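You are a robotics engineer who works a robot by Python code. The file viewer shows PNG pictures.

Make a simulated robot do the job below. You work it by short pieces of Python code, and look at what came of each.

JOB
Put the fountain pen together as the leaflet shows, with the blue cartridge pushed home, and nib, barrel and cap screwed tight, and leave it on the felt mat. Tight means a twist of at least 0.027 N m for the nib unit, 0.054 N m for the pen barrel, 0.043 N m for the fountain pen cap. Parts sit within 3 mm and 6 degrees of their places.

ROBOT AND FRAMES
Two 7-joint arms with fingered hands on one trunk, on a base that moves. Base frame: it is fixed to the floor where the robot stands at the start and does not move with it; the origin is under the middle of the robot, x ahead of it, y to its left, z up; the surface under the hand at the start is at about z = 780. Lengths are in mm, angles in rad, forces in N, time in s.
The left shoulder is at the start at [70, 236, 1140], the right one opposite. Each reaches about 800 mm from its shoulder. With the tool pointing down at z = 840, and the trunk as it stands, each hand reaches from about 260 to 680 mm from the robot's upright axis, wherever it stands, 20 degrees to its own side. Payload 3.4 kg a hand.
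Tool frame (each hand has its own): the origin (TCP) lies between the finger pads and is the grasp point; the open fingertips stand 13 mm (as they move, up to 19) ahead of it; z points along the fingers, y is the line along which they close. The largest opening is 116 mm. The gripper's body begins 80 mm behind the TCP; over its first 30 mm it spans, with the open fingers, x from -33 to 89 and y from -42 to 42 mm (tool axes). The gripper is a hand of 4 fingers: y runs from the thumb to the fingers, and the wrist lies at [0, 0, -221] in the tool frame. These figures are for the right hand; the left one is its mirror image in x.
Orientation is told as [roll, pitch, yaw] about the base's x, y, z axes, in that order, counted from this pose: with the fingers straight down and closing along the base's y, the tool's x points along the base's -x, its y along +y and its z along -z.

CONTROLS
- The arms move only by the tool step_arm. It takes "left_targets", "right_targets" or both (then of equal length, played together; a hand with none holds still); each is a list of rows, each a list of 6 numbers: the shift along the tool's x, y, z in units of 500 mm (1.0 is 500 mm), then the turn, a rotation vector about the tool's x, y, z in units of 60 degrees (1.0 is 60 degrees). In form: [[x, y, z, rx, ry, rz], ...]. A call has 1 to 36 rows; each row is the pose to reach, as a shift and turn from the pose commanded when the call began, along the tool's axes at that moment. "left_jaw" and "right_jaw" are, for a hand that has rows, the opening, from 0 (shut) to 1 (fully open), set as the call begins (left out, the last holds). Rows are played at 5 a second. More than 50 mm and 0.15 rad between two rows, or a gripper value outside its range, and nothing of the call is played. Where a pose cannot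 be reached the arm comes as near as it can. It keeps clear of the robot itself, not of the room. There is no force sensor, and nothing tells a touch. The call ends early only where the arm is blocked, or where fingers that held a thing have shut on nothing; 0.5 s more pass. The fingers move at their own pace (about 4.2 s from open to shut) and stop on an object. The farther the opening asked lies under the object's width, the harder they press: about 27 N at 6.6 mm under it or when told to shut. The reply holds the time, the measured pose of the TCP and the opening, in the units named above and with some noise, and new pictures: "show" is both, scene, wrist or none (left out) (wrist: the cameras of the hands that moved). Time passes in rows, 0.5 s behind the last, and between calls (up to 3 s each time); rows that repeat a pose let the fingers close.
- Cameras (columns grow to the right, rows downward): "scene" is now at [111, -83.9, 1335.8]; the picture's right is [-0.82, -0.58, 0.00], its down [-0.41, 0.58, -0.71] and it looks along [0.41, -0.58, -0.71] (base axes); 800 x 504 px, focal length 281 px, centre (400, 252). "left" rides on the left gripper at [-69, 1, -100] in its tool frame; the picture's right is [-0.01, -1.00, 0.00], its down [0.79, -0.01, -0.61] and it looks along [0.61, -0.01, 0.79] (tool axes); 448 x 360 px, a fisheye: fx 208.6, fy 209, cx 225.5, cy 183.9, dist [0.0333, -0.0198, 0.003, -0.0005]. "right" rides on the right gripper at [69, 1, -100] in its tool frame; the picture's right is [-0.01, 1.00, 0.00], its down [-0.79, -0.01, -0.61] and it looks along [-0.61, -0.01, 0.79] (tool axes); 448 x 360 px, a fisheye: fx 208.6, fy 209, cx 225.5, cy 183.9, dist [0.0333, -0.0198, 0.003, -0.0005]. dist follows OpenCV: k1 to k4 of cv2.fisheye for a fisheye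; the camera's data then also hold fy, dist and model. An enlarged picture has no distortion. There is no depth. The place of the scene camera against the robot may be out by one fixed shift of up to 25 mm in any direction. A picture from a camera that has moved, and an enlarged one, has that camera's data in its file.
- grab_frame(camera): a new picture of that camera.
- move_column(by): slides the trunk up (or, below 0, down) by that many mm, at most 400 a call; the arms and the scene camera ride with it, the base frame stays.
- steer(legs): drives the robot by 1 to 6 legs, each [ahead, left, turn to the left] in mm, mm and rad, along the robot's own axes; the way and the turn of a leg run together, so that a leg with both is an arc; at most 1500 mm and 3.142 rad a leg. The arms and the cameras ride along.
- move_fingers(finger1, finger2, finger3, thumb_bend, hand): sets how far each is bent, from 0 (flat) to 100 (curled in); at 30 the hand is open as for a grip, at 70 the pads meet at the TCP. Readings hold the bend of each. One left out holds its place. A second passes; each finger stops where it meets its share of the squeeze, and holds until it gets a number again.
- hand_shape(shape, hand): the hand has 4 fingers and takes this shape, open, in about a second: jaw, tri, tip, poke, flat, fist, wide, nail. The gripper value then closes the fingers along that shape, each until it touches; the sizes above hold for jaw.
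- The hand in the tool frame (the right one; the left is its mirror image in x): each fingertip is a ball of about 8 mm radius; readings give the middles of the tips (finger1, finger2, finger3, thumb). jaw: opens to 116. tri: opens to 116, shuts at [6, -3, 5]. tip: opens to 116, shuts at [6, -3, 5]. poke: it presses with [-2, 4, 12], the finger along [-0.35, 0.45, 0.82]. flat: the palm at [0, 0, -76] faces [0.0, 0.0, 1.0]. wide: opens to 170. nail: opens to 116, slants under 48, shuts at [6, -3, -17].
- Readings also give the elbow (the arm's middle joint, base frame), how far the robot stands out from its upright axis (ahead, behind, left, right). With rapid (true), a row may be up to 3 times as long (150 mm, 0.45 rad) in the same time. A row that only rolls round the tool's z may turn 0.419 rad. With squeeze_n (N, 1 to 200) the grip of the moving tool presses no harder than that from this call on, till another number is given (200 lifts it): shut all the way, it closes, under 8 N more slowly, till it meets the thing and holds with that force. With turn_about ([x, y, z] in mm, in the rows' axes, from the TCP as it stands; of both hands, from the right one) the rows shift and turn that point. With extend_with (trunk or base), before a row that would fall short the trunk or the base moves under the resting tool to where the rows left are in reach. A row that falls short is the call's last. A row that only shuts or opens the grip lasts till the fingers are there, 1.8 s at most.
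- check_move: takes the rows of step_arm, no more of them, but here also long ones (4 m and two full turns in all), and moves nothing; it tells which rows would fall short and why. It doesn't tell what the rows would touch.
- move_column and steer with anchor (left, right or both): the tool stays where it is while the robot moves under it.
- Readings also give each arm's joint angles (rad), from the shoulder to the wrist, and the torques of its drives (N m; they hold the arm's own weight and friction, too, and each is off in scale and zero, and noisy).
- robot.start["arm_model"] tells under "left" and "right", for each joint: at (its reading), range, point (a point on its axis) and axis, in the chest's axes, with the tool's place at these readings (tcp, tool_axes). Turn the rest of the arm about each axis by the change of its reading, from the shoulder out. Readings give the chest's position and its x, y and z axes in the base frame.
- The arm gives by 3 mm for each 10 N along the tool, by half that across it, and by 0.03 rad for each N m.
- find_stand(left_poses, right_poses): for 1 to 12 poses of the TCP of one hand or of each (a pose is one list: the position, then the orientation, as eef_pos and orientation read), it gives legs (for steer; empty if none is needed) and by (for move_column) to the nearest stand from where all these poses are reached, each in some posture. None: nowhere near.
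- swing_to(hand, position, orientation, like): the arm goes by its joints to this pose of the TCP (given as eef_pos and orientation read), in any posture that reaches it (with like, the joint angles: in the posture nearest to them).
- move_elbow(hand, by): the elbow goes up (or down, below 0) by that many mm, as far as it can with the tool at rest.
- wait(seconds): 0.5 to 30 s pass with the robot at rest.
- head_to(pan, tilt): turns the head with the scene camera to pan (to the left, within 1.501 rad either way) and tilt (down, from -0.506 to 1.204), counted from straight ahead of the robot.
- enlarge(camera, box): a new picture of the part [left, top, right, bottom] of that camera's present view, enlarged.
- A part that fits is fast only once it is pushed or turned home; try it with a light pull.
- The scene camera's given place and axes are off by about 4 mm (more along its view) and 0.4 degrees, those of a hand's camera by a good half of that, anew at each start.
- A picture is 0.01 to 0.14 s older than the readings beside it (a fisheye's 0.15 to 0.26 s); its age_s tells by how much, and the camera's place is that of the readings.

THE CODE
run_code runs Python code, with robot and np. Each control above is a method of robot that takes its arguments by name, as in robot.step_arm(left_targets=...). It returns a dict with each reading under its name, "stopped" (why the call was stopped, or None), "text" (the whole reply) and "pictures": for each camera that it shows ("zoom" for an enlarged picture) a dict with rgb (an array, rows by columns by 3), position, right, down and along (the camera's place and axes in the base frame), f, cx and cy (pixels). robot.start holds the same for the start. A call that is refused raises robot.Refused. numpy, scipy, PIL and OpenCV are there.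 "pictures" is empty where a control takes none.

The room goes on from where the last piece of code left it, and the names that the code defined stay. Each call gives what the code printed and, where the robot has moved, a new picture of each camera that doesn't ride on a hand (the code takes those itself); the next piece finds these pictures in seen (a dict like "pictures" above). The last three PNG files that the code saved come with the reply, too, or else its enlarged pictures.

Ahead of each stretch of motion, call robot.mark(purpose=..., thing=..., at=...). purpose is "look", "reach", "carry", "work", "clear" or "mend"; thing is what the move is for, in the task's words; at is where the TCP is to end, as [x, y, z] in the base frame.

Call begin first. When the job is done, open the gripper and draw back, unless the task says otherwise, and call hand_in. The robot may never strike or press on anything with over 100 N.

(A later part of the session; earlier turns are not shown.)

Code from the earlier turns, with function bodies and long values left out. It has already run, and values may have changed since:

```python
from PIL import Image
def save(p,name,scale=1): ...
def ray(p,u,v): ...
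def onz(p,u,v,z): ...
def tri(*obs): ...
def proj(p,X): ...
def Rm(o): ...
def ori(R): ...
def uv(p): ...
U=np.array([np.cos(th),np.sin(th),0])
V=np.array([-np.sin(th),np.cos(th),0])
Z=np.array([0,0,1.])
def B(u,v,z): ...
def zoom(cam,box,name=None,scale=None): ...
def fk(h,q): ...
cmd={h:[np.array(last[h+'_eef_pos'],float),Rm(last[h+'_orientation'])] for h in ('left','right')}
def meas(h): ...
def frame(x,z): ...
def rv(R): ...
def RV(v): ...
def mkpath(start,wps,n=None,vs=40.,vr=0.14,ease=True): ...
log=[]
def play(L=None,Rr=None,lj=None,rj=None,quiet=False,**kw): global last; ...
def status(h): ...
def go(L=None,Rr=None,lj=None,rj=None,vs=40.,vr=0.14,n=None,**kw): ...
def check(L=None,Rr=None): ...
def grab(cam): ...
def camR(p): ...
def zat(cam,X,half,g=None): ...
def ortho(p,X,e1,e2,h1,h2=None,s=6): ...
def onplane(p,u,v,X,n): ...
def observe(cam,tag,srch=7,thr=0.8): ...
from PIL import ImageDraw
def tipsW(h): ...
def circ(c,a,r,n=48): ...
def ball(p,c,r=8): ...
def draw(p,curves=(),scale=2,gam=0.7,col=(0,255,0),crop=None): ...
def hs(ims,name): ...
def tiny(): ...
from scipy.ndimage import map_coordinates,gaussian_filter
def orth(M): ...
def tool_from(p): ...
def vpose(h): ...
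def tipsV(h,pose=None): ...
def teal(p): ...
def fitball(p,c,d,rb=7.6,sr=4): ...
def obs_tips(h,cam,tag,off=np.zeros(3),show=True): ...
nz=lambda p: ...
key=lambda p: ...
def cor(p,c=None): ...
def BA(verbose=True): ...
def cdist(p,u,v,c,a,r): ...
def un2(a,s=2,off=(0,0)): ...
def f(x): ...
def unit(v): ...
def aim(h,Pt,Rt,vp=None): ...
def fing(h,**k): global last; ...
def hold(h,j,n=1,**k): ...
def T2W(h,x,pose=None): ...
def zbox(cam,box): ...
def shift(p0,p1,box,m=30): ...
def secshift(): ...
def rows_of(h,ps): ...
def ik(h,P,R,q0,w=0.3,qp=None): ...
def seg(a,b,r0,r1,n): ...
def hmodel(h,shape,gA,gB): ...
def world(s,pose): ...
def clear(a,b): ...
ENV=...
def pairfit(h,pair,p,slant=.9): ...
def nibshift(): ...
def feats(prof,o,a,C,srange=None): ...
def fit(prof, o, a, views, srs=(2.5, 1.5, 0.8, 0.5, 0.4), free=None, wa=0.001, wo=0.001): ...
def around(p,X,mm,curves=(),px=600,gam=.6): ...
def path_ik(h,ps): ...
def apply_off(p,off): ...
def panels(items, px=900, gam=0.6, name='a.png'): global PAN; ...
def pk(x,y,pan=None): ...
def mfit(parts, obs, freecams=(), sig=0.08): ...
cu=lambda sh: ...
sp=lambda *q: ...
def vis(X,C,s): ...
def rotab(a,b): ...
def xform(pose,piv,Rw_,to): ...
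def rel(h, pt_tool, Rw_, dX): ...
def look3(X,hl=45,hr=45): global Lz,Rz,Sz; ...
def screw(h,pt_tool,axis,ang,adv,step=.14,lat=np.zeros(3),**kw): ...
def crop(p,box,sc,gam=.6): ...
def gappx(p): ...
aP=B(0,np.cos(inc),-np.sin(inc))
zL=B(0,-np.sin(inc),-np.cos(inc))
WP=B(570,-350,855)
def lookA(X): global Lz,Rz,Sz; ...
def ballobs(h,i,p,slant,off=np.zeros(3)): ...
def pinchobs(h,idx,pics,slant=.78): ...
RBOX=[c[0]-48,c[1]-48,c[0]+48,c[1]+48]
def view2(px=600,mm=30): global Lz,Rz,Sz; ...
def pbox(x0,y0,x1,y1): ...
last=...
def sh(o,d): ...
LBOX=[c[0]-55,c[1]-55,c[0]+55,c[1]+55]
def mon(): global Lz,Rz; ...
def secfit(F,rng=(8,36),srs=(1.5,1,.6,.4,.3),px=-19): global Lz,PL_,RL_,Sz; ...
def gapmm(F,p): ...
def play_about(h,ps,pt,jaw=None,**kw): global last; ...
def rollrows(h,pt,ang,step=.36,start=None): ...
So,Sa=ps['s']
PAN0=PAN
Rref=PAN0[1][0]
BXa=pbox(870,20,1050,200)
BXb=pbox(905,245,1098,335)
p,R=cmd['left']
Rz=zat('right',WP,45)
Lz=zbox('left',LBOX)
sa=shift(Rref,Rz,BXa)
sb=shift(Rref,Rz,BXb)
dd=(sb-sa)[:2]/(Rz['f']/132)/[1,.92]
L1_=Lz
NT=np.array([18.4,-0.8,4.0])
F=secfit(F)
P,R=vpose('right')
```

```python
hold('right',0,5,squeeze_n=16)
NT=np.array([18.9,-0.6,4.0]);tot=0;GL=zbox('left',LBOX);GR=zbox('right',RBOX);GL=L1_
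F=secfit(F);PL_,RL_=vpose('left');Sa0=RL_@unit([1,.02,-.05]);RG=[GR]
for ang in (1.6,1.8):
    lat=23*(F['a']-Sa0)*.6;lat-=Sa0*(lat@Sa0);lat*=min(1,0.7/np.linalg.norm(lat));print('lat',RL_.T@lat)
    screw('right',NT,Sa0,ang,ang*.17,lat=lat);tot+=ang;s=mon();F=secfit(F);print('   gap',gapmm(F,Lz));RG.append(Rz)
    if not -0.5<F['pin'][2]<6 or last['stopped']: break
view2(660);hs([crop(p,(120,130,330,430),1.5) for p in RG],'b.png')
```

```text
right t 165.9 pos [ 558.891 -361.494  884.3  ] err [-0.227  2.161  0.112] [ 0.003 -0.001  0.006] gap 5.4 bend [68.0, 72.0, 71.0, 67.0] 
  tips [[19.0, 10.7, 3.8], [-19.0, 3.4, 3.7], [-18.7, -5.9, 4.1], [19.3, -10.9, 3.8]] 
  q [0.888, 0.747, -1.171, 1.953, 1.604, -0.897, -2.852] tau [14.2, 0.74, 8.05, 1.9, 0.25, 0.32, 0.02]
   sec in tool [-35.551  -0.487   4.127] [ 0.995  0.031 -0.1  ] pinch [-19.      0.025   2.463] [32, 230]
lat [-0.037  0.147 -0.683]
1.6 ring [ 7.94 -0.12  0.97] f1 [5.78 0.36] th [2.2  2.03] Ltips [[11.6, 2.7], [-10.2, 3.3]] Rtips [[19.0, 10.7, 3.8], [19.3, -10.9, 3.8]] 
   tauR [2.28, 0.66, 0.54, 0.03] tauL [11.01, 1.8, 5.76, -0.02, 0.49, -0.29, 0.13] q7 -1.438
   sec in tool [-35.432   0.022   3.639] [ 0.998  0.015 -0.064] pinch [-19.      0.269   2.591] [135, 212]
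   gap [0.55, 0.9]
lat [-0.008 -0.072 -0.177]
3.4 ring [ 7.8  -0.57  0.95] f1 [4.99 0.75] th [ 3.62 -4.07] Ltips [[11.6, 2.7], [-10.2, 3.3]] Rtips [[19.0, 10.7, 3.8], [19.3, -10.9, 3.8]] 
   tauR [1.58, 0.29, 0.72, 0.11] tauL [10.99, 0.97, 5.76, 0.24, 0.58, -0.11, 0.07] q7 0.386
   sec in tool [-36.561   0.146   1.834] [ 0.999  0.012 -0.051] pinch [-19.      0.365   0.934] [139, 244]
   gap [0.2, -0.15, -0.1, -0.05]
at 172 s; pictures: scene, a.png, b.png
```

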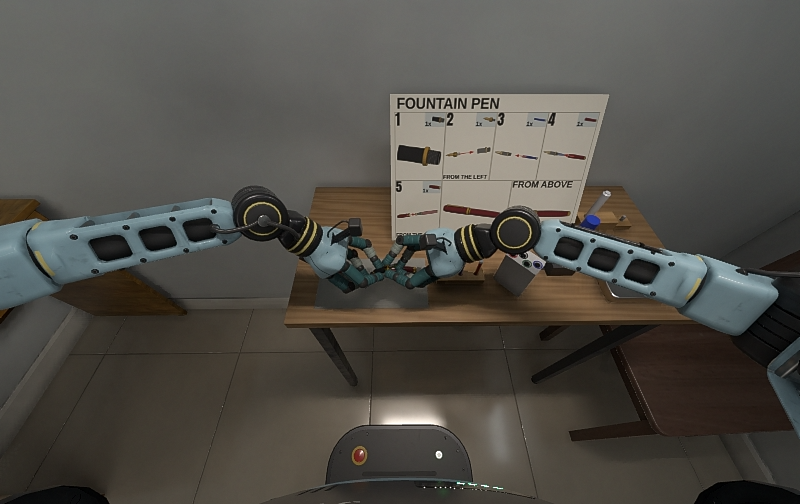

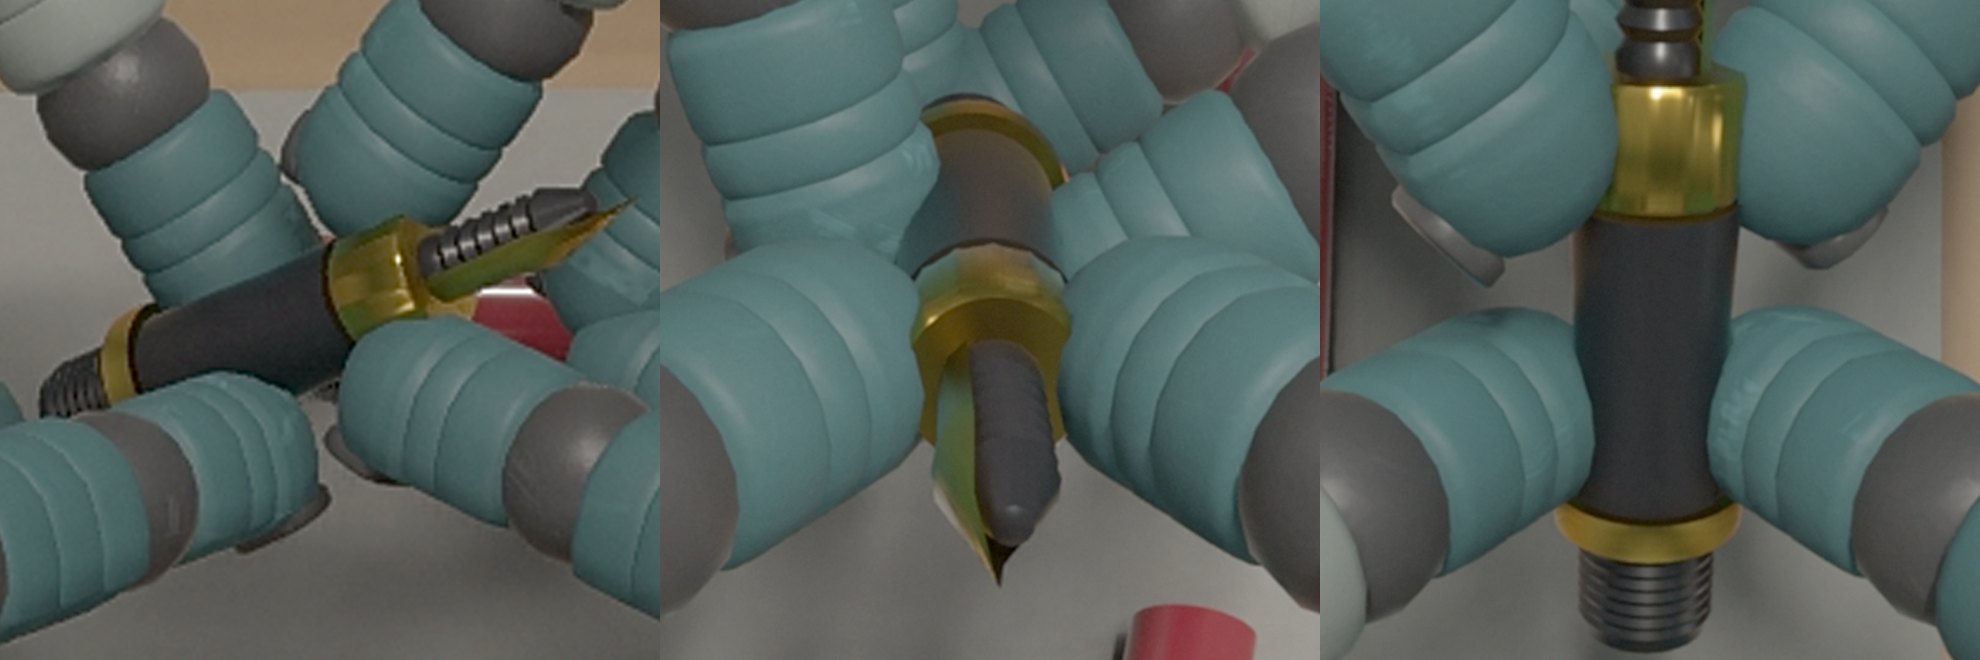

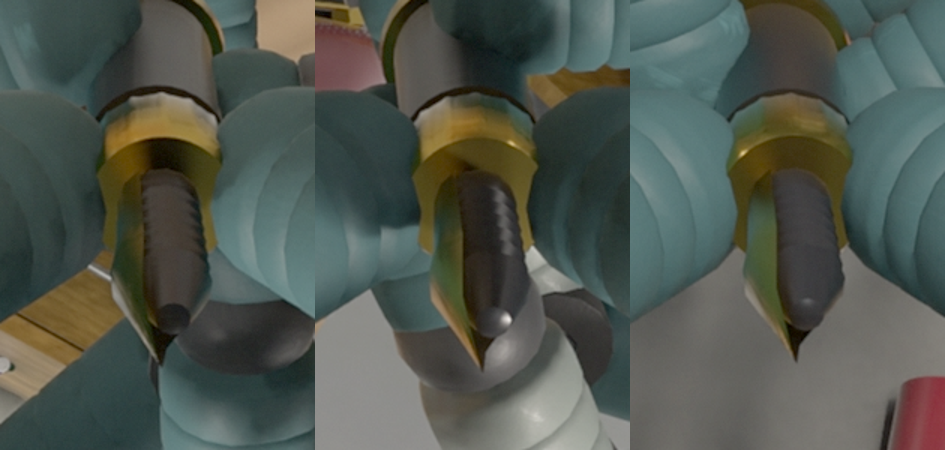

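```python
BXt=pbox(720,300,880,520);BXf=pbox(1100,290,1260,500);BXl=pbox(1440,340,1570,520);BXm=pbox(1730,330,1870,520);BXr=pbox(1555,500,1745,655)
GR=Rz;GL=Lz;RG=[Rz];LG=[Lz]
def tight_step(ang,adv=0.12):
    global tot,Rz,Lz
    screw('right',NT,Sa0,ang,ang*adv);tot+=ang;Rz=zbox('right',RBOX);Lz=zbox('left',LBOX);RG.append(Rz);LG.append(Lz)
    a=shift(GR,Rz,BXt,14);b=shift(GR,Rz,BXf,14);c=shift(GL,Lz,BXl,14);d=shift(GL,Lz,BXm,14);e=shift(GL,Lz,BXr,14)
    print(round(tot,2),'R',a,b,'L',c,d,'ring',e,'t7',last['right_joint torques'][6],'q7',last['right_joint angles'][6]);return abs(a[1]-b[1]),np.hypot(*e[:2])
for i in range(5):
    tw,rs=tight_step(.42)
    if tw>6 or rs>6 or last['stopped']: break
def strips():
    hs([crop(p,(90,130,360,430),1.1) for p in RG[-6:]],'a.png');hs([crop(p,(130,20,330,420),1.1) for p in LG[-6:]],'b.png')
strips()
```

```text
3.82 R [-2.06 -2.37  0.94] [-0.69  0.88  0.97] L [-0.16 -0.08  0.98] [-0.2  -0.    0.99] ring [-0.1  -0.28  0.97] t7 0.14 q7 0.862
4.24 R [-3.15 -3.82  0.89] [-1.27  0.56  0.89] L [-0.15 -0.17  0.98] [-1.64  4.21  0.79] ring [ 0.72 -0.99  0.97] t7 0.1 q7 1.34
4.66 R [-7.21 -9.94  0.84] [-3.85  5.93  0.72] L [ 0.   -0.16  0.97] [-1.98  7.24  0.7 ] ring [ 1.   -1.18  0.97] t7 0.09 q7 1.819
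at 176 s; pictures: scene, a.png, b.png
```

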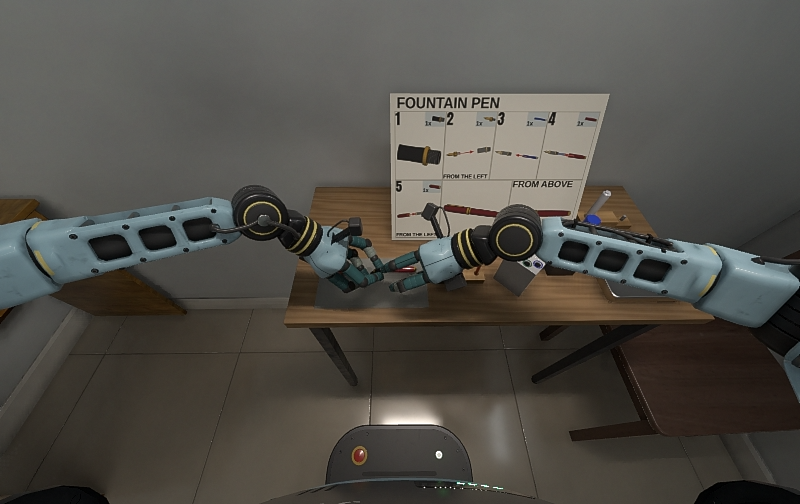

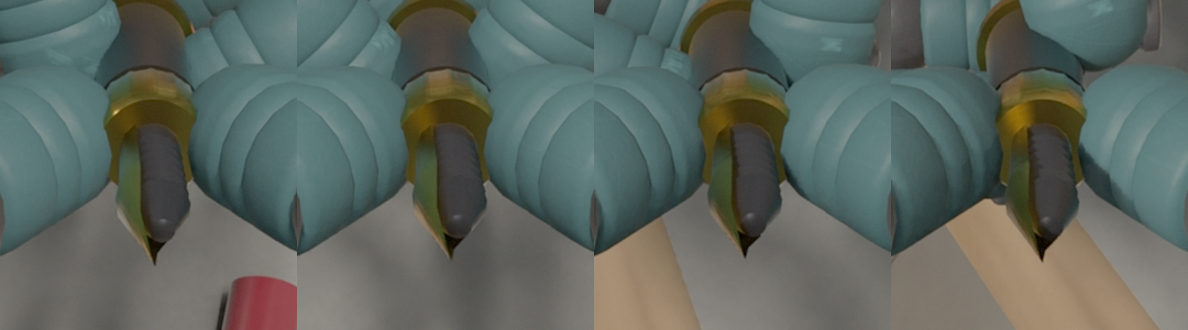

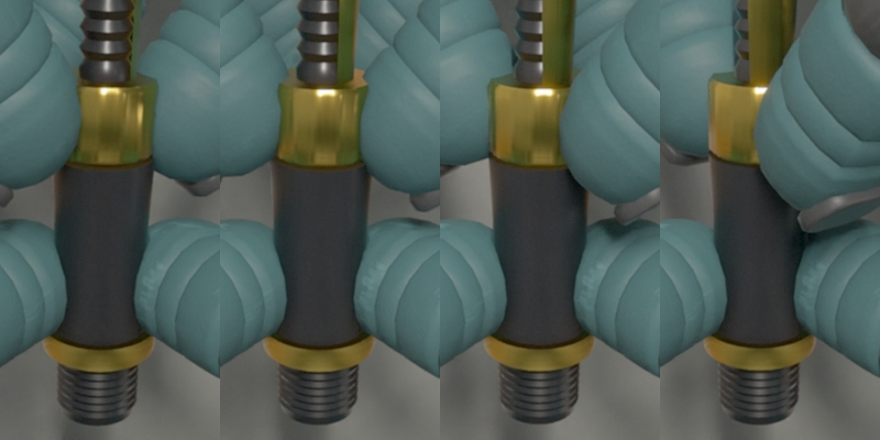

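```python
hs([crop(p,(170,150,290,190),4,.5) for p in LG],'a.png')
hs([crop(p,(165,310,290,412),3.8,.5) for p in LG],'b.png')
for p in LG:
    I=np.asarray(p['rgb'],float)[160:180,205:215].mean(1);print((I[:,0]-I[:,2]).round().astype(int),I[:,2].round().astype(int))
print([(r['right_joint angles'][6],r['right_joint torques'][6]) for r in log if r['clock']>107])
```

```text
[29 28 27 27 27 27 27 25 22 18 17 17 16 13  8  3  0 -1 -1 -1] [ 6  6  6  6  6  6  6  6  4  0  1  3  5  8 11 14 16 16 16 17]
[34 33 32 31 31 32 32 31 31 29 25 22 20 18 14  9  3  0 -1 -1] [ 7  7  7  7  7  7  7  8  8  8  4  1  2  5  9 14 17 18 20 20]
[35 35 35 35 34 34 34 34 33 30 26 24 21 18 12  6  2  0 -1 -1] [ 8  7  8  7  7  8  8  9  9  8  3  2  3  7 12 16 19 20 20 20]
[33 33 32 32 32 32 30 27 21 15 10  6  4  1  0  0 -1 -1 -1 -2] [ 8  7  8  9  9  9 10  9  5  3  3  8 12 17 18 18 18 18 18 18]
[(-1.494, 0.03), (-0.274, 0.01), (1.108, 0.1), (2.873, 0.04), (2.873, 0.02), (-1.878, 0.0), (-1.883, 0.03), (-1.885, 0.07), (-1.883, 0.09), (-1.883, 0.01), (-1.012, 0.1), (0.319, 0.05), (1.541, 0.01), (2.892, -0.05), (2.892, 0.02), (2.892, 0.04), (2.892, 0.01), (2.89, 0.06), (2.892, 0.05), (2.892, 0.02), (2.89, 0.03), (2.892, 0.05), (-2.501, 0.01), (-2.85, -0.02), (-2.852, 0.02), (-1.438, 0.03), (0.386, 0.11), (0.862, 0.14), (1.34, 0.1), (1.819, 0.09)]
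at 176 s; pictures: a.png, b.png
```

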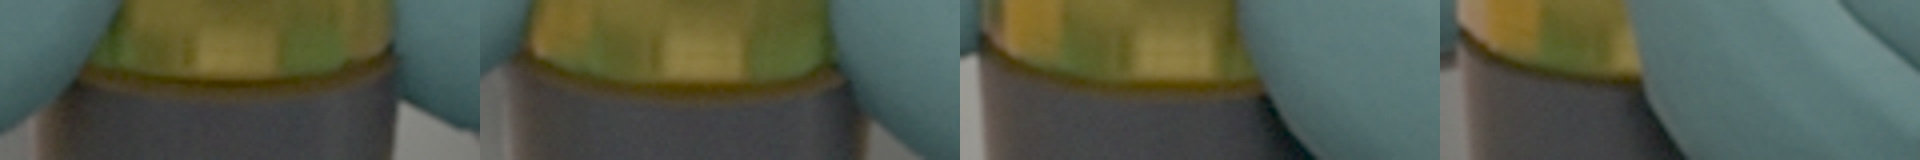

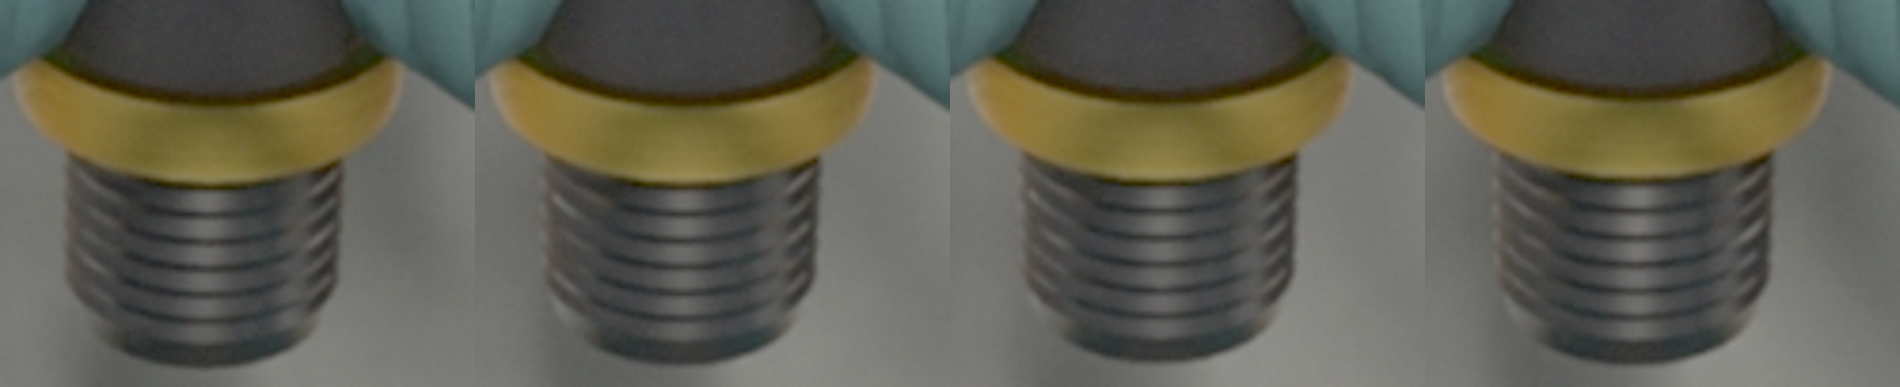

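```python
for i in range(2):
    tw,rs=tight_step(.3)
    print(last['right_fingertips'][0],last['right_fingertips'][3],last['left_fingertips'][0],last['left_fingertips'][3])
    if rs>5 or last['stopped']: break
hs([crop(p,(90,130,360,430),1.6) for p in RG[-3:]],'a.png');hs([crop(p,(80,20,380,420),1.3) for p in LG[-3:]],'b.png')
```

```text
4.96 R [-4.47 -7.57  0.85] [-1.57  1.02  0.63] L [-0.   -0.28  0.98] [-2.87 11.32  0.67] ring [-0.67  0.72  0.98] t7 0.12 q7 2.135
[19.0, 10.7, 3.8] [17.8, -11.0, 4.1] [-18.6, 11.6, 2.7] [-17.3, -9.6, 3.6]
5.26 R [ -3.69 -12.28   0.73] [ -0.73 -13.5    0.76] L [-0.11 -0.14  0.97] [-0.09  3.29  0.78] ring [-1.52  1.    0.96] t7 0.04 q7 2.45
[19.0, 10.7, 3.8] [17.8, -11.0, 4.1] [-18.6, 11.6, 2.7] [-17.3, -9.6, 3.6]
at 178 s; pictures: scene, a.png, b.png
```

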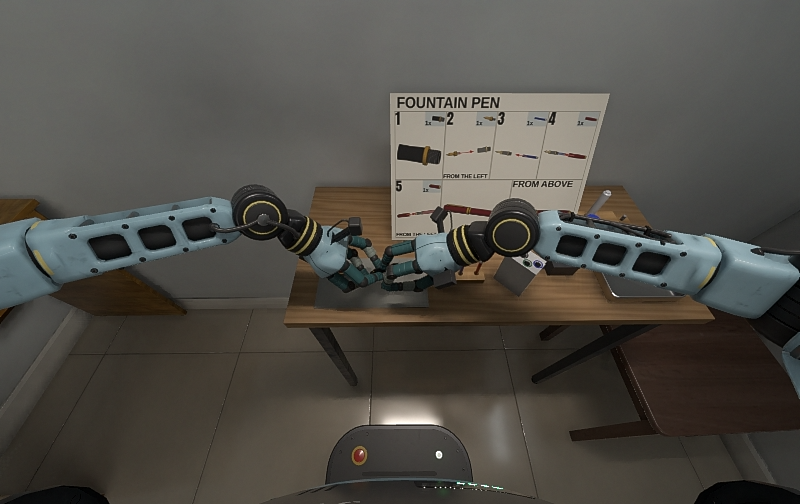

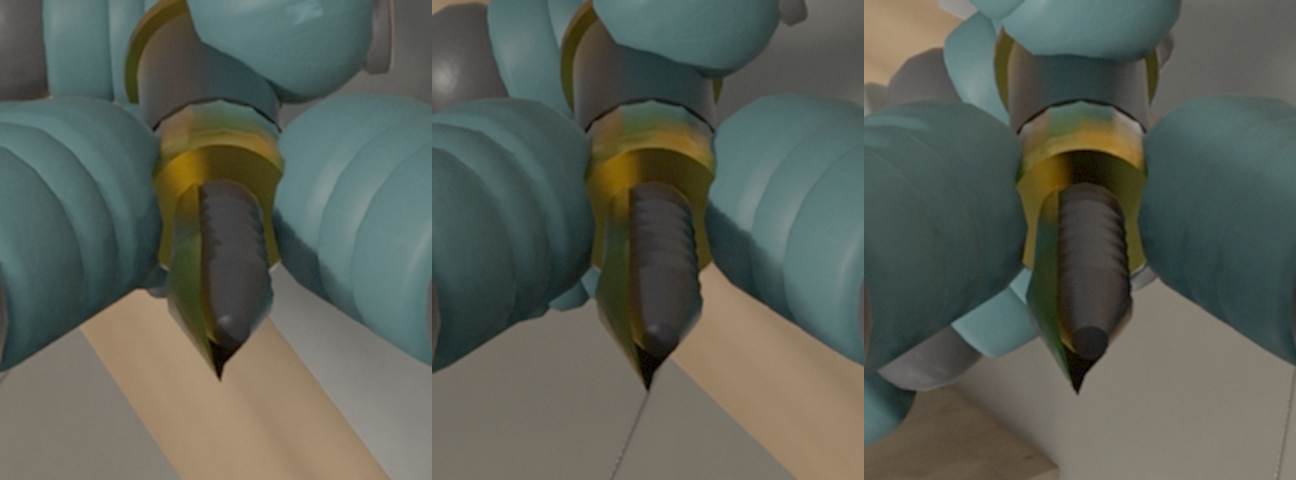

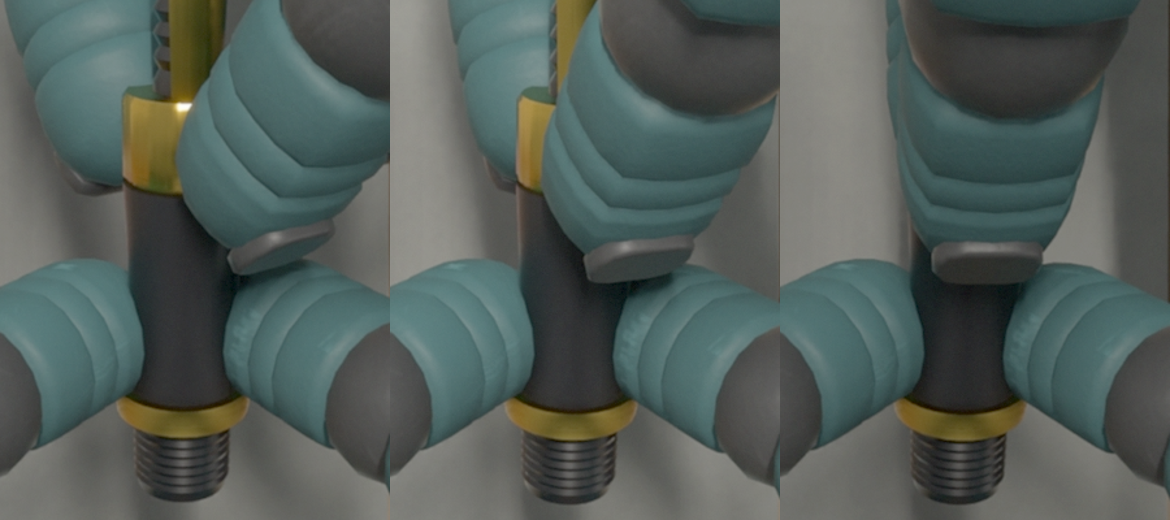

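```python
def ringres(p,cx=229,cy=359):
    I=np.asarray(p['rgb'],float);Y=gaussian_filter(I.mean(2),.6);out=[]
    xs=np.arange(cx-33,cx+34)
    for lo,hi,sg in ((340,366,-1),(318,342,1)):
        ys=[]
        for x in xs:
            g=sg*np.gradient(Y[lo:hi,x]);i=int(g[2:-2].argmax())+2;w=np.maximum(g[i-2:i+3],0);ys.append(lo+(w*np.arange(i-2,i+3)).sum()/w.sum())
        ys=np.array(ys);out.append(ys-np.polyval(np.polyfit(xs-cx,ys,4),xs-cx))
    return xs,out
im=Image.new('RGB',(1100,420),'white');d=ImageDraw.Draw(im)
for k_,p in enumerate(LG):
    xs,o=ringres(p)
    for j,r_ in enumerate(o): d.line([(j*550+8*i,40+65*k_+100*v) for i,v in enumerate(r_)],fill='black')
im.save('a.png')
```

```text
at 178 s; pictures: a.png
```

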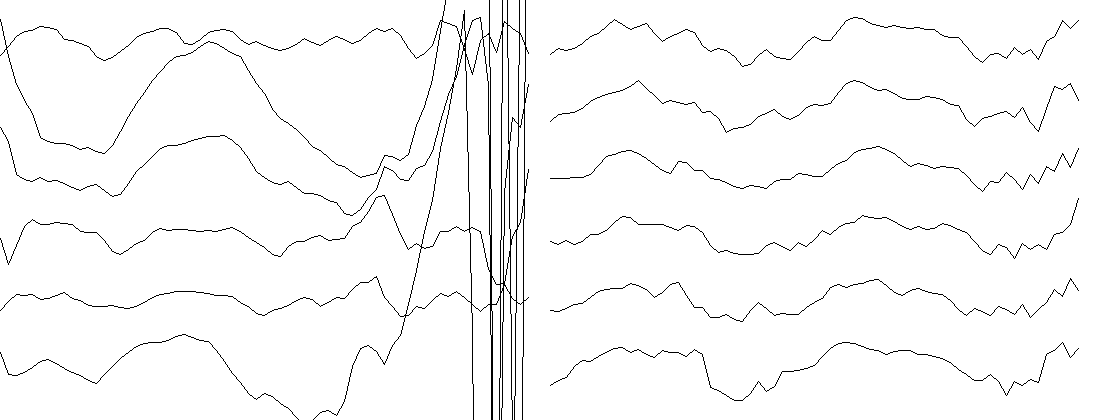

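```python
for i in range(2):
    tw,rs=tight_step(.23)
    print(last['right_fingertips'][0],last['right_fingertips'][3],last['left_fingertips'][0],last['left_fingertips'][3])
    if rs>5 or last['stopped']: break
hs([crop(p,(90,130,360,430),1.6) for p in RG[-3:]],'a.png');hs([crop(p,(80,170,380,420),1.3) for p in LG[-3:]],'b.png')
```

```text
5.49 R [ -5.21 -13.5    0.74] [  8.19 -13.54   0.61] L [0.09 0.66 0.95] [-0.34  2.75  0.94] ring [-1.76  1.2   0.93] t7 0.04 q7 2.677
[19.0, 10.7, 3.8] [17.8, -11.0, 4.1] [-18.6, 11.6, 2.7] [-17.3, -9.6, 3.6]
5.72 R [ -8.02 -13.51   0.69] [-14.    14.    -0.16] L [0.56 3.24 0.84] [-1.4   4.51  0.89] ring [-1.73  1.01  0.96] t7 0.09 q7 2.885
[19.0, 10.7, 3.8] [17.8, -11.0, 4.1] [-18.6, 11.6, 2.7] [-17.3, -9.6, 3.6]
at 180 s; pictures: scene, a.png, b.png
```

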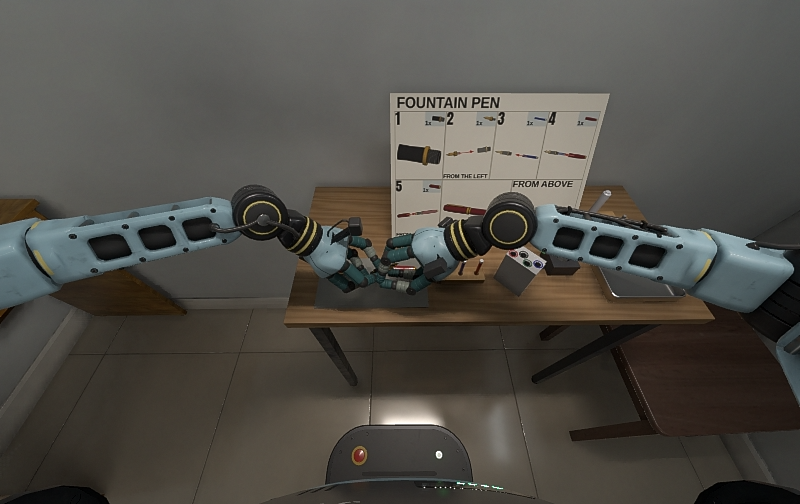

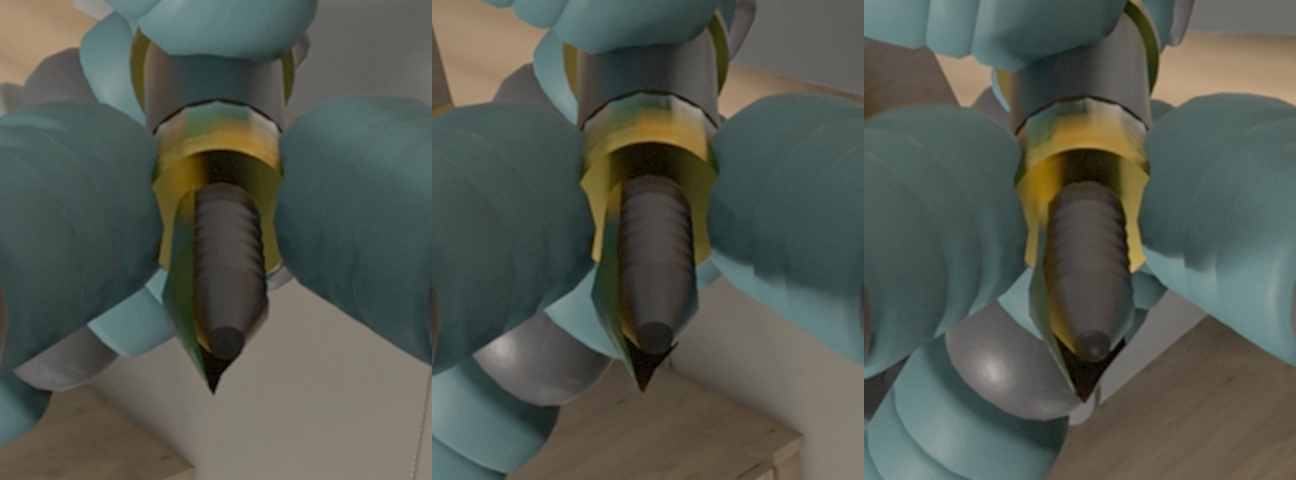

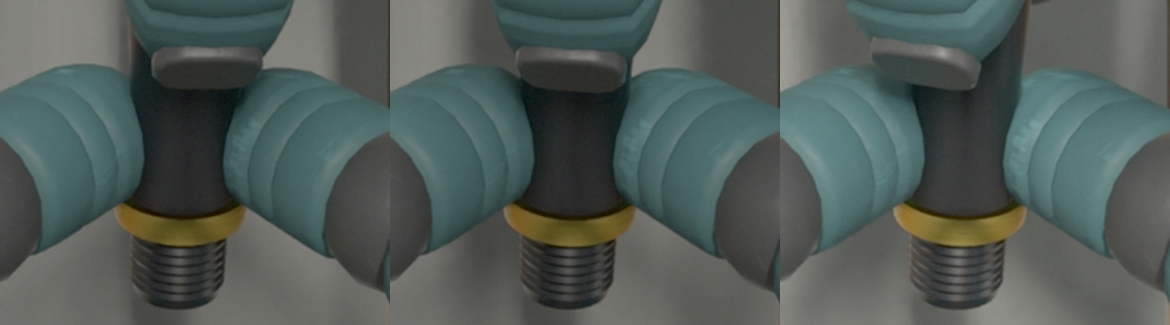

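```python
def torques(n):
    global last
    out=[]
    for i in range(n):
        last=robot.wait(seconds=0.5);out.append(last['left_joint torques']+last['right_joint torques'])
    out=np.array(out);print('R7',out[:,13],'\nmean L',out[:,:7].mean(0),'\nmean R',out[:,7:].mean(0),'\nsd',out.std(0));return out
T1=torques(8)
base=np.array([r['left_joint torques']+r['right_joint torques'] for r in log if 142<r['clock']<155]);print(len(base),base.mean(0),base.std(0))
```

```text
R7 [0.04 0.07 0.08 0.09 0.09 0.07 0.05 0.05] 
mean L [10.801  2.105  5.704 -0.428  0.389 -0.121  0.066] 
mean R [15.079  0.685  9.214  1.297  0.172  0.529  0.068] 
sd [0.162 0.184 0.104 0.112 0.015 0.018 0.02  0.121 0.166 0.204 0.087 0.023 0.046 0.018]
9 [11.511  1.589  6.457 -0.087  0.569 -0.496  0.104 14.319 -0.117  8.326  1.367  0.181  0.403  0.026] [0.345 0.361 0.339 0.281 0.078 0.14  0.028 0.583 0.274 0.663 0.276 0.122 0.203 0.031]
at 184 s; pictures: scene
```

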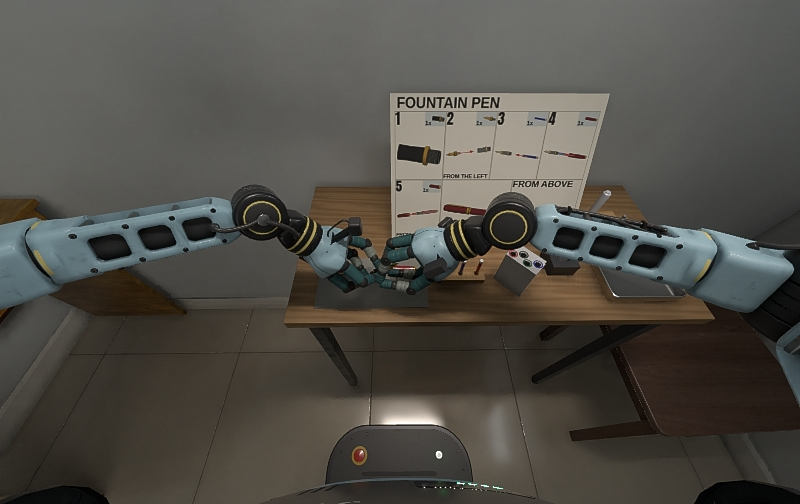

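```python
hold('right',0,5,squeeze_n=200);RG.append(zbox('right',RBOX));LG.append(zbox('left',LBOX))
F=secfit(F);LT=np.array([-19,.6,3.3])
n=4
a=[rel('left',LT,RV(-F['a']*.17*k/n),np.zeros(3)) for k in range(1,n+1)];b=[rel('right',NT,RV(F['a']*.06*k/n),F['a']*.4*k/n) for k in range(1,n+1)]
play(a,b);RG.append(zbox('right',RBOX));LG.append(zbox('left',LBOX))
T2=torques(4)
hs([crop(p,(90,130,360,430),1.6) for p in RG[-3:]],'a.png');hs([crop(p,(80,170,380,420),1.3) for p in LG[-3:]],'b.png')
```

```text
right t 185.9 pos [ 552.276 -366.136  877.1  ] err [-0.587  1.283 -0.492] [ 0.001 -0.003 -0.001] gap 5.9 bend [68.0, 72.0, 71.0, 67.0] 
  tips [[19.0, 10.7, 3.8], [-19.0, 3.4, 3.7], [-18.7, -5.9, 4.1], [18.8, -9.8, 3.3]] 
  q [1.143, 0.819, -1.484, 1.995, 1.696, -0.696, 2.885] tau [15.13, 0.36, 9.29, 1.04, 0.21, 0.45, 0.03]
   sec in tool [-35.55   -0.236   3.448] [ 0.997  0.035 -0.075] pinch [-19.      0.351   2.205] [133, 171]
left t 187.3 pos [ 569.793 -333.867  847.1  ] err [-1.029  0.532 -0.942] [ 0.001 -0.001 -0.002] gap 5.0 bend [68.0, 72.0, 72.0, 68.0] 
  tips [[-18.4, 10.6, 4.2], [18.3, 4.4, 3.9], [18.4, -5.3, 3.4], [-19.2, -10.0, 3.6]] 
  q [1.3, 1.007, -1.698, 2.108, -1.702, 0.637, -2.051] tau [10.59, 1.79, 6.14, -0.69, 0.13, -0.51, 0.16]
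right t 187.3 pos [ 552.79 -365.81  879.2 ] err [-0.525  0.686  0.98 ] [ 0.003 -0.001 -0.   ] gap 5.9 bend [69.0, 72.0, 71.0, 67.0] 
  tips [[19.0, 10.7, 3.8], [-19.0, 3.4, 3.7], [-18.7, -5.9, 4.1], [18.8, -9.8, 3.3]] 
  q [1.141, 0.813, -1.484, 1.986, 1.703, -0.698, 2.934] tau [13.36, 1.17, 8.12, 1.21, 0.4, 0.2, 0.12]
R7 [0.17 0.2  0.16 0.18] 
mean L [10.635  2.098  6.08  -0.503  0.235 -0.467  0.107] 
mean R [14.405  0.432  8.395  1.34   0.305  0.328  0.177] 
sd [0.143 0.287 0.277 0.138 0.029 0.089 0.023 0.271 0.362 0.449 0.094 0.05  0.092 0.015]
at 189 s; pictures: scene, a.png, b.png
```

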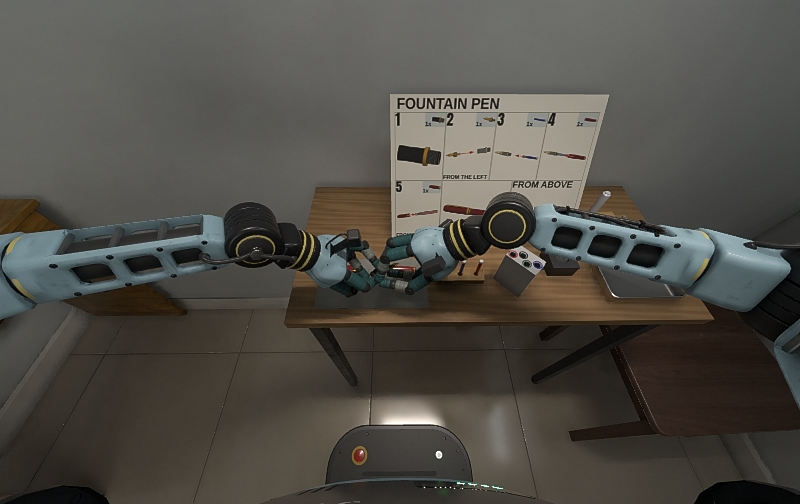

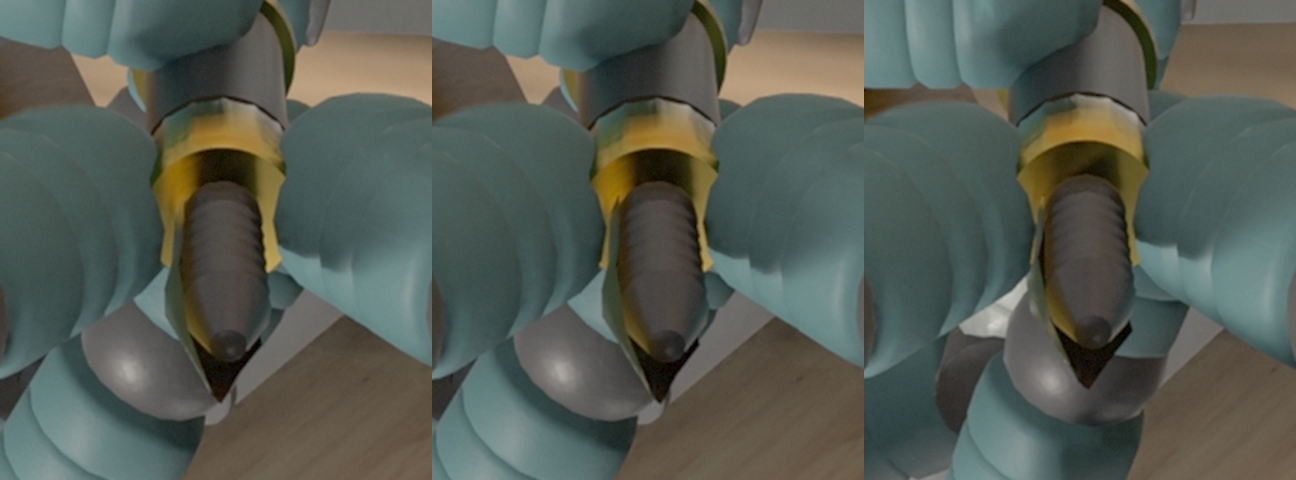

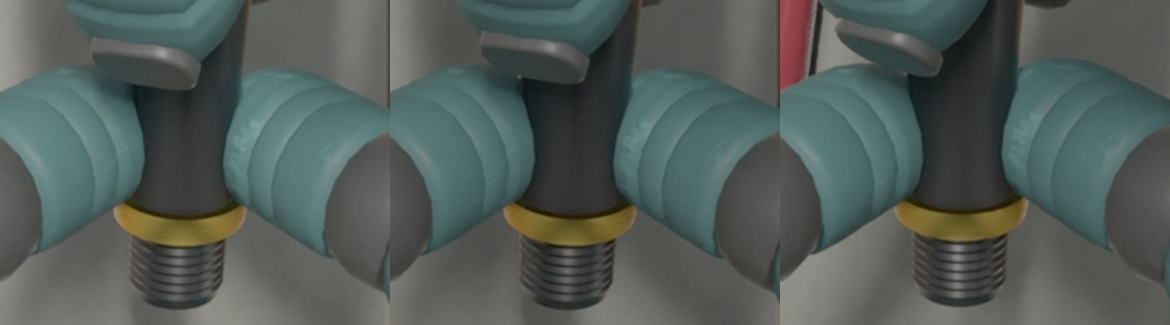

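```python
robot.mark(purpose='clear',thing='nib unit',at=(cmd['right'][0]-60*F['a']).tolist())
G0=zbox('left',LBOX)
fing('left',finger2=57,finger3=57)
G1=zbox('left',LBOX);print(shift(G0,G1,BXr),shift(G0,G1,BXl),shift(G0,G1,BXm),last['right_joint torques'])
hs([draw(G0,scale=1),draw(G1,scale=1)],'a.png')
```

```text
left t 190.8 pos [ 569.885 -333.828  847.2  ] err [-0.937  0.571 -0.842] [ 0.002 -0.001 -0.003] gap 6.2 bend [68.0, 57.0, 56.0, 68.0] 
  tips [[-18.4, 10.6, 4.2], [19.6, 25.7, 5.0], [18.7, -28.0, 4.9], [-19.2, -10.0, 3.6]] 
  q [1.3, 1.009, -1.698, 2.107, -1.7, 0.637, -2.053] tau [10.33, 2.13, 5.78, -0.01, 0.24, -0.41, 0.09]
[ 1.43 -1.97  0.97] [ 0.41 -0.43  0.99] [ 0.08 -3.79  0.99] [14.84, 0.44, 8.73, 1.24, 0.37, 0.45, 0.16]
at 191 s; pictures: scene, a.png
```

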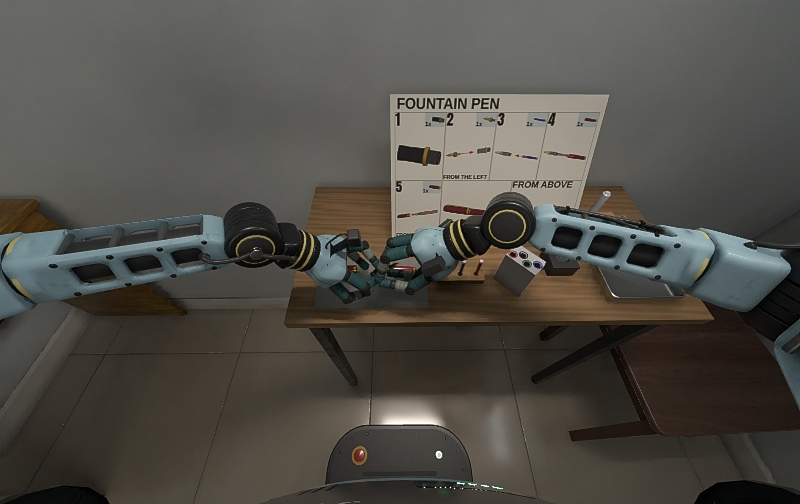

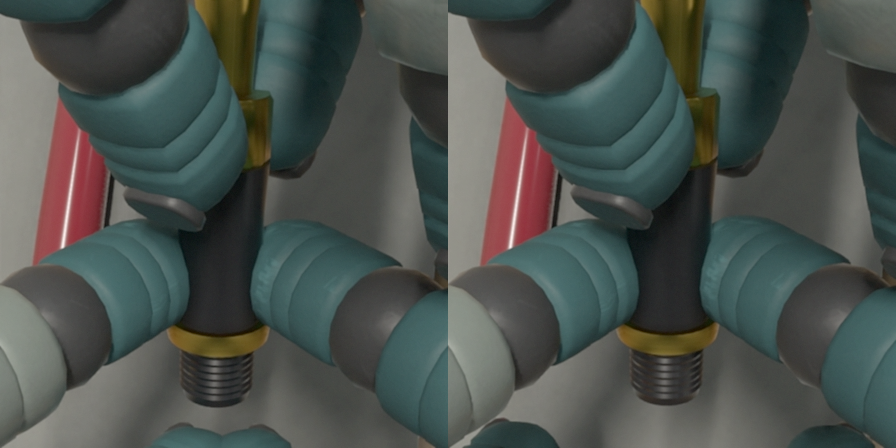

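```python
hold('right',30,quiet=True)
F=secfit(F)
p1,R1=cmd['right'];p0,R_=cmd['left'];Sa=F['a']
BL=B(602.5,-518.3,844.7);RRn=frame(-V,-Z);PJ=np.array([18.9,-0.2,4.2])
piv=p1+R1@NT
def rp(X,R): return (X-R@NT,R)
b=mkpath(cmd['right'],[rp(piv-22*Sa,RV(-Sa*.35)@R1),rp(piv-50*Sa,RV(-Sa*.8)@R1),rp(piv-90*Sa+B(10,0,0),RV(-U*.25)@RV(-Sa*2.4)@R1),rp(B(595,-495,915),RV(-U*.65)@RV(-Sa*4.0)@R1),rp(BL+25*Z,RV(-Z*.25)@RRn),(BL+4*Z-RRn@PJ,RRn)])
RLc=frame(-aP,zL);LT=np.array([-19,.4,3.3])
def lp(X,R): return (X-R@LT,R)
a=[tuple(cmd['left'])]*7+mkpath(cmd['left'],[lp(WP+B(0,5,3),RV(-zL*1.57)@frame(aP,zL)),lp(WP,RLc)],len(b)-7)
print(len(a),len(b),path_ik('right',b),path_ik('left',a))
def lmodel(extra=0):
    return np.vstack([hmodel('left','jaw',9,42),np.array(seg((-67,0,5),(0+extra,0,1),6,7,14))])
print([clear(world(lmodel(),x),world(hmodel('right','jaw',33,33),y))[0] for x,y in zip(a,b)])
for n,e in ENV.items(): print(n,min(clear(world(hmodel('right','jaw',30,30),y),e)[0] for y in b),min(clear(world(lmodel(),y),e)[0] for y in a),end=' | ')
check(a[1::2],b[1::2]);tiny()
```

```text
sec in tool [-38.423  -0.9     1.565] [0.998 0.042 0.036] pinch [-19.     -0.087   2.266] [59, 208]
38 38 (array([ 1.417,  0.64 , -1.598,  1.788,  1.425, -1.48 , -1.989]), np.float64(2.9603902346843083e-10)) (array([ 1.402,  0.856, -1.704,  1.96 , -1.374,  0.767,  0.932]), np.float64(9.68188307209278e-10))
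[6.3, 7.0, 8.1, 9.3, 13.3, 17.6, 21.4, 24.2, 26.3, 29.0, 32.5, 36.8, 41.8, 47.5, 53.7, 59.0, 62.6, 67.4, 65.4, 64.8, 65.8, 68.4, 72.4, 77.4, 72.1, 68.1, 66.6, 68.0, 65.5, 62.9, 62.8, 65.8, 71.5, 71.9, 74.5, 80.4, 80.6, 80.4]
blue 10.6 130.0 | red 29.0 162.1 | box 62.0 197.6 | barrel 69.4 42.7 | cap 108.8 34.2 | every row is in reach
left fingertips at the last pose, as now bent (base frame): [[380.0, -539.0, 855.0], [353.0, -561.0, 877.0], [403.0, -582.0, 877.0], [398.0, -549.0, 853.0]]
right fingertips at the last pose, as now bent (base frame): [[332.0, -702.0, 849.0], [348.0, -667.0, 849.0], [389.0, -684.0, 849.0], [375.0, -719.0, 848.0]]
at 192 s; pictures: scene, t.png
```

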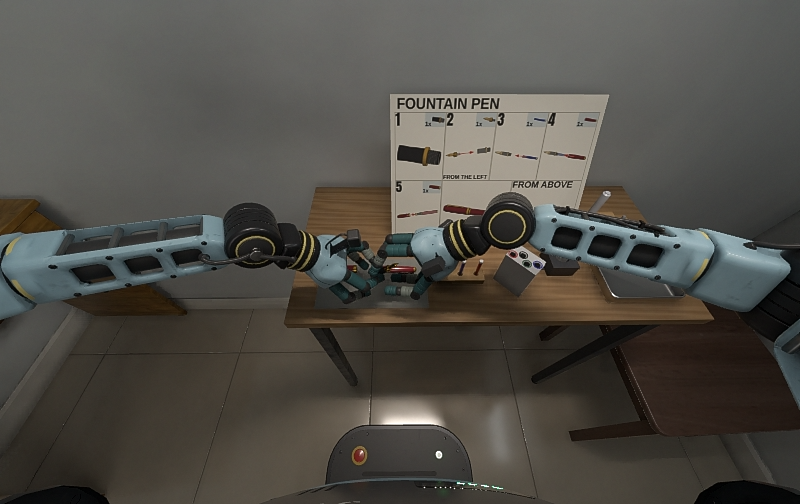

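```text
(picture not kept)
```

```python
robot.mark(purpose='reach',thing='blue cartridge',at=(BL-8*Z-RRn@PJ).tolist())
play(a[:32],b[:32],quiet=True)
if not last['stopped']: play(a[32:],b[32:],rj=18)
Rz=zbox('right',RBOX);Lz=zbox('left',LBOX);Sz=zat('scene',BL,42)
panels([(Sz,BL,40),(Rz,T2W('right',[19,0,8]),22),(Lz,WP+5*aP,28)],px=600);
```

```text
left t 200.9 pos [ 569.397 -361.177  869.5  ] err [-1.003  1.256 -0.241] [ 0.001 -0.002  0.001] gap 6.2 bend [70.0, 57.0, 56.0, 69.0] 
  tips [[-18.4, 10.5, 2.4], [19.6, 25.7, 5.0], [18.7, -28.0, 4.9], [-19.5, -11.5, 5.0]] 
  q [1.395, 0.867, -1.688, 1.977, -1.389, 0.775, 0.942] tau [11.99, 1.08, 6.57, -0.16, 0.53, -0.47, 0.08]
right t 200.9 pos [ 602.738 -497.559  851.8  ] err [ 0.438  1.841 -1.1  ] [-0.005 -0.003 -0.002] gap 16.5 bend [64.0, 64.0, 64.0, 64.0] 
  tips [[19.3, 16.7, 4.5], [-18.6, 17.0, 5.3], [-19.1, -17.6, 4.9], [17.6, -16.6, 5.1]] 
  q [1.421, 0.637, -1.592, 1.794, 1.431, -1.489, -1.984] tau [17.76, -0.39, 8.41, 0.58, -0.12, -0.01, 0.0]
at 201 s; pictures: scene, a.png
```

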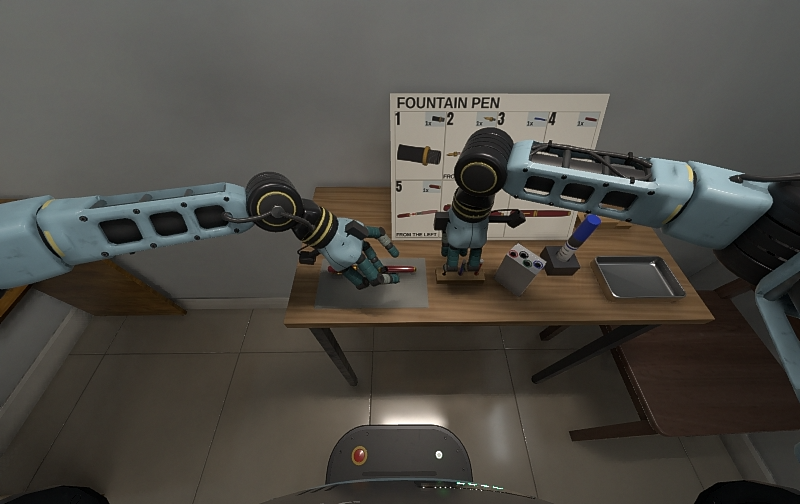

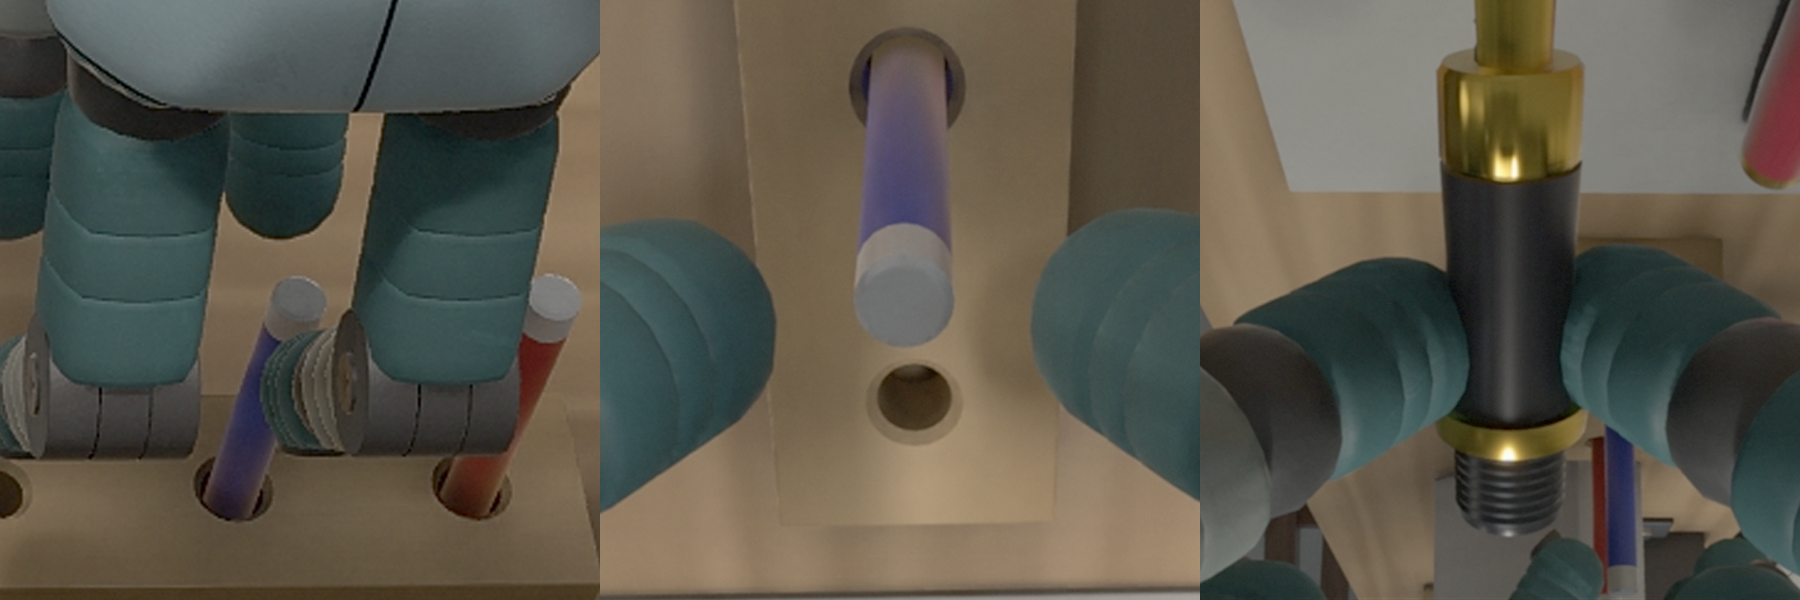

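```python
BXn=pbox(850,220,960,350);R1=Rz
go(None,[(cmd['right'][0]+B(0,-.5,-11),cmd['right'][1])],vs=5,quiet=True)
Rz=zbox('right',RBOX);Sz=zat('scene',BL,42);print(uv(T2W('right',PJ)))
panels([(Sz,BL,30),(Rz,T2W('right',[19,0,8]),22)],px=600);
```

```text
[ 601.863 -518.33   838.18 ]
at 202 s; pictures: scene, a.png
```

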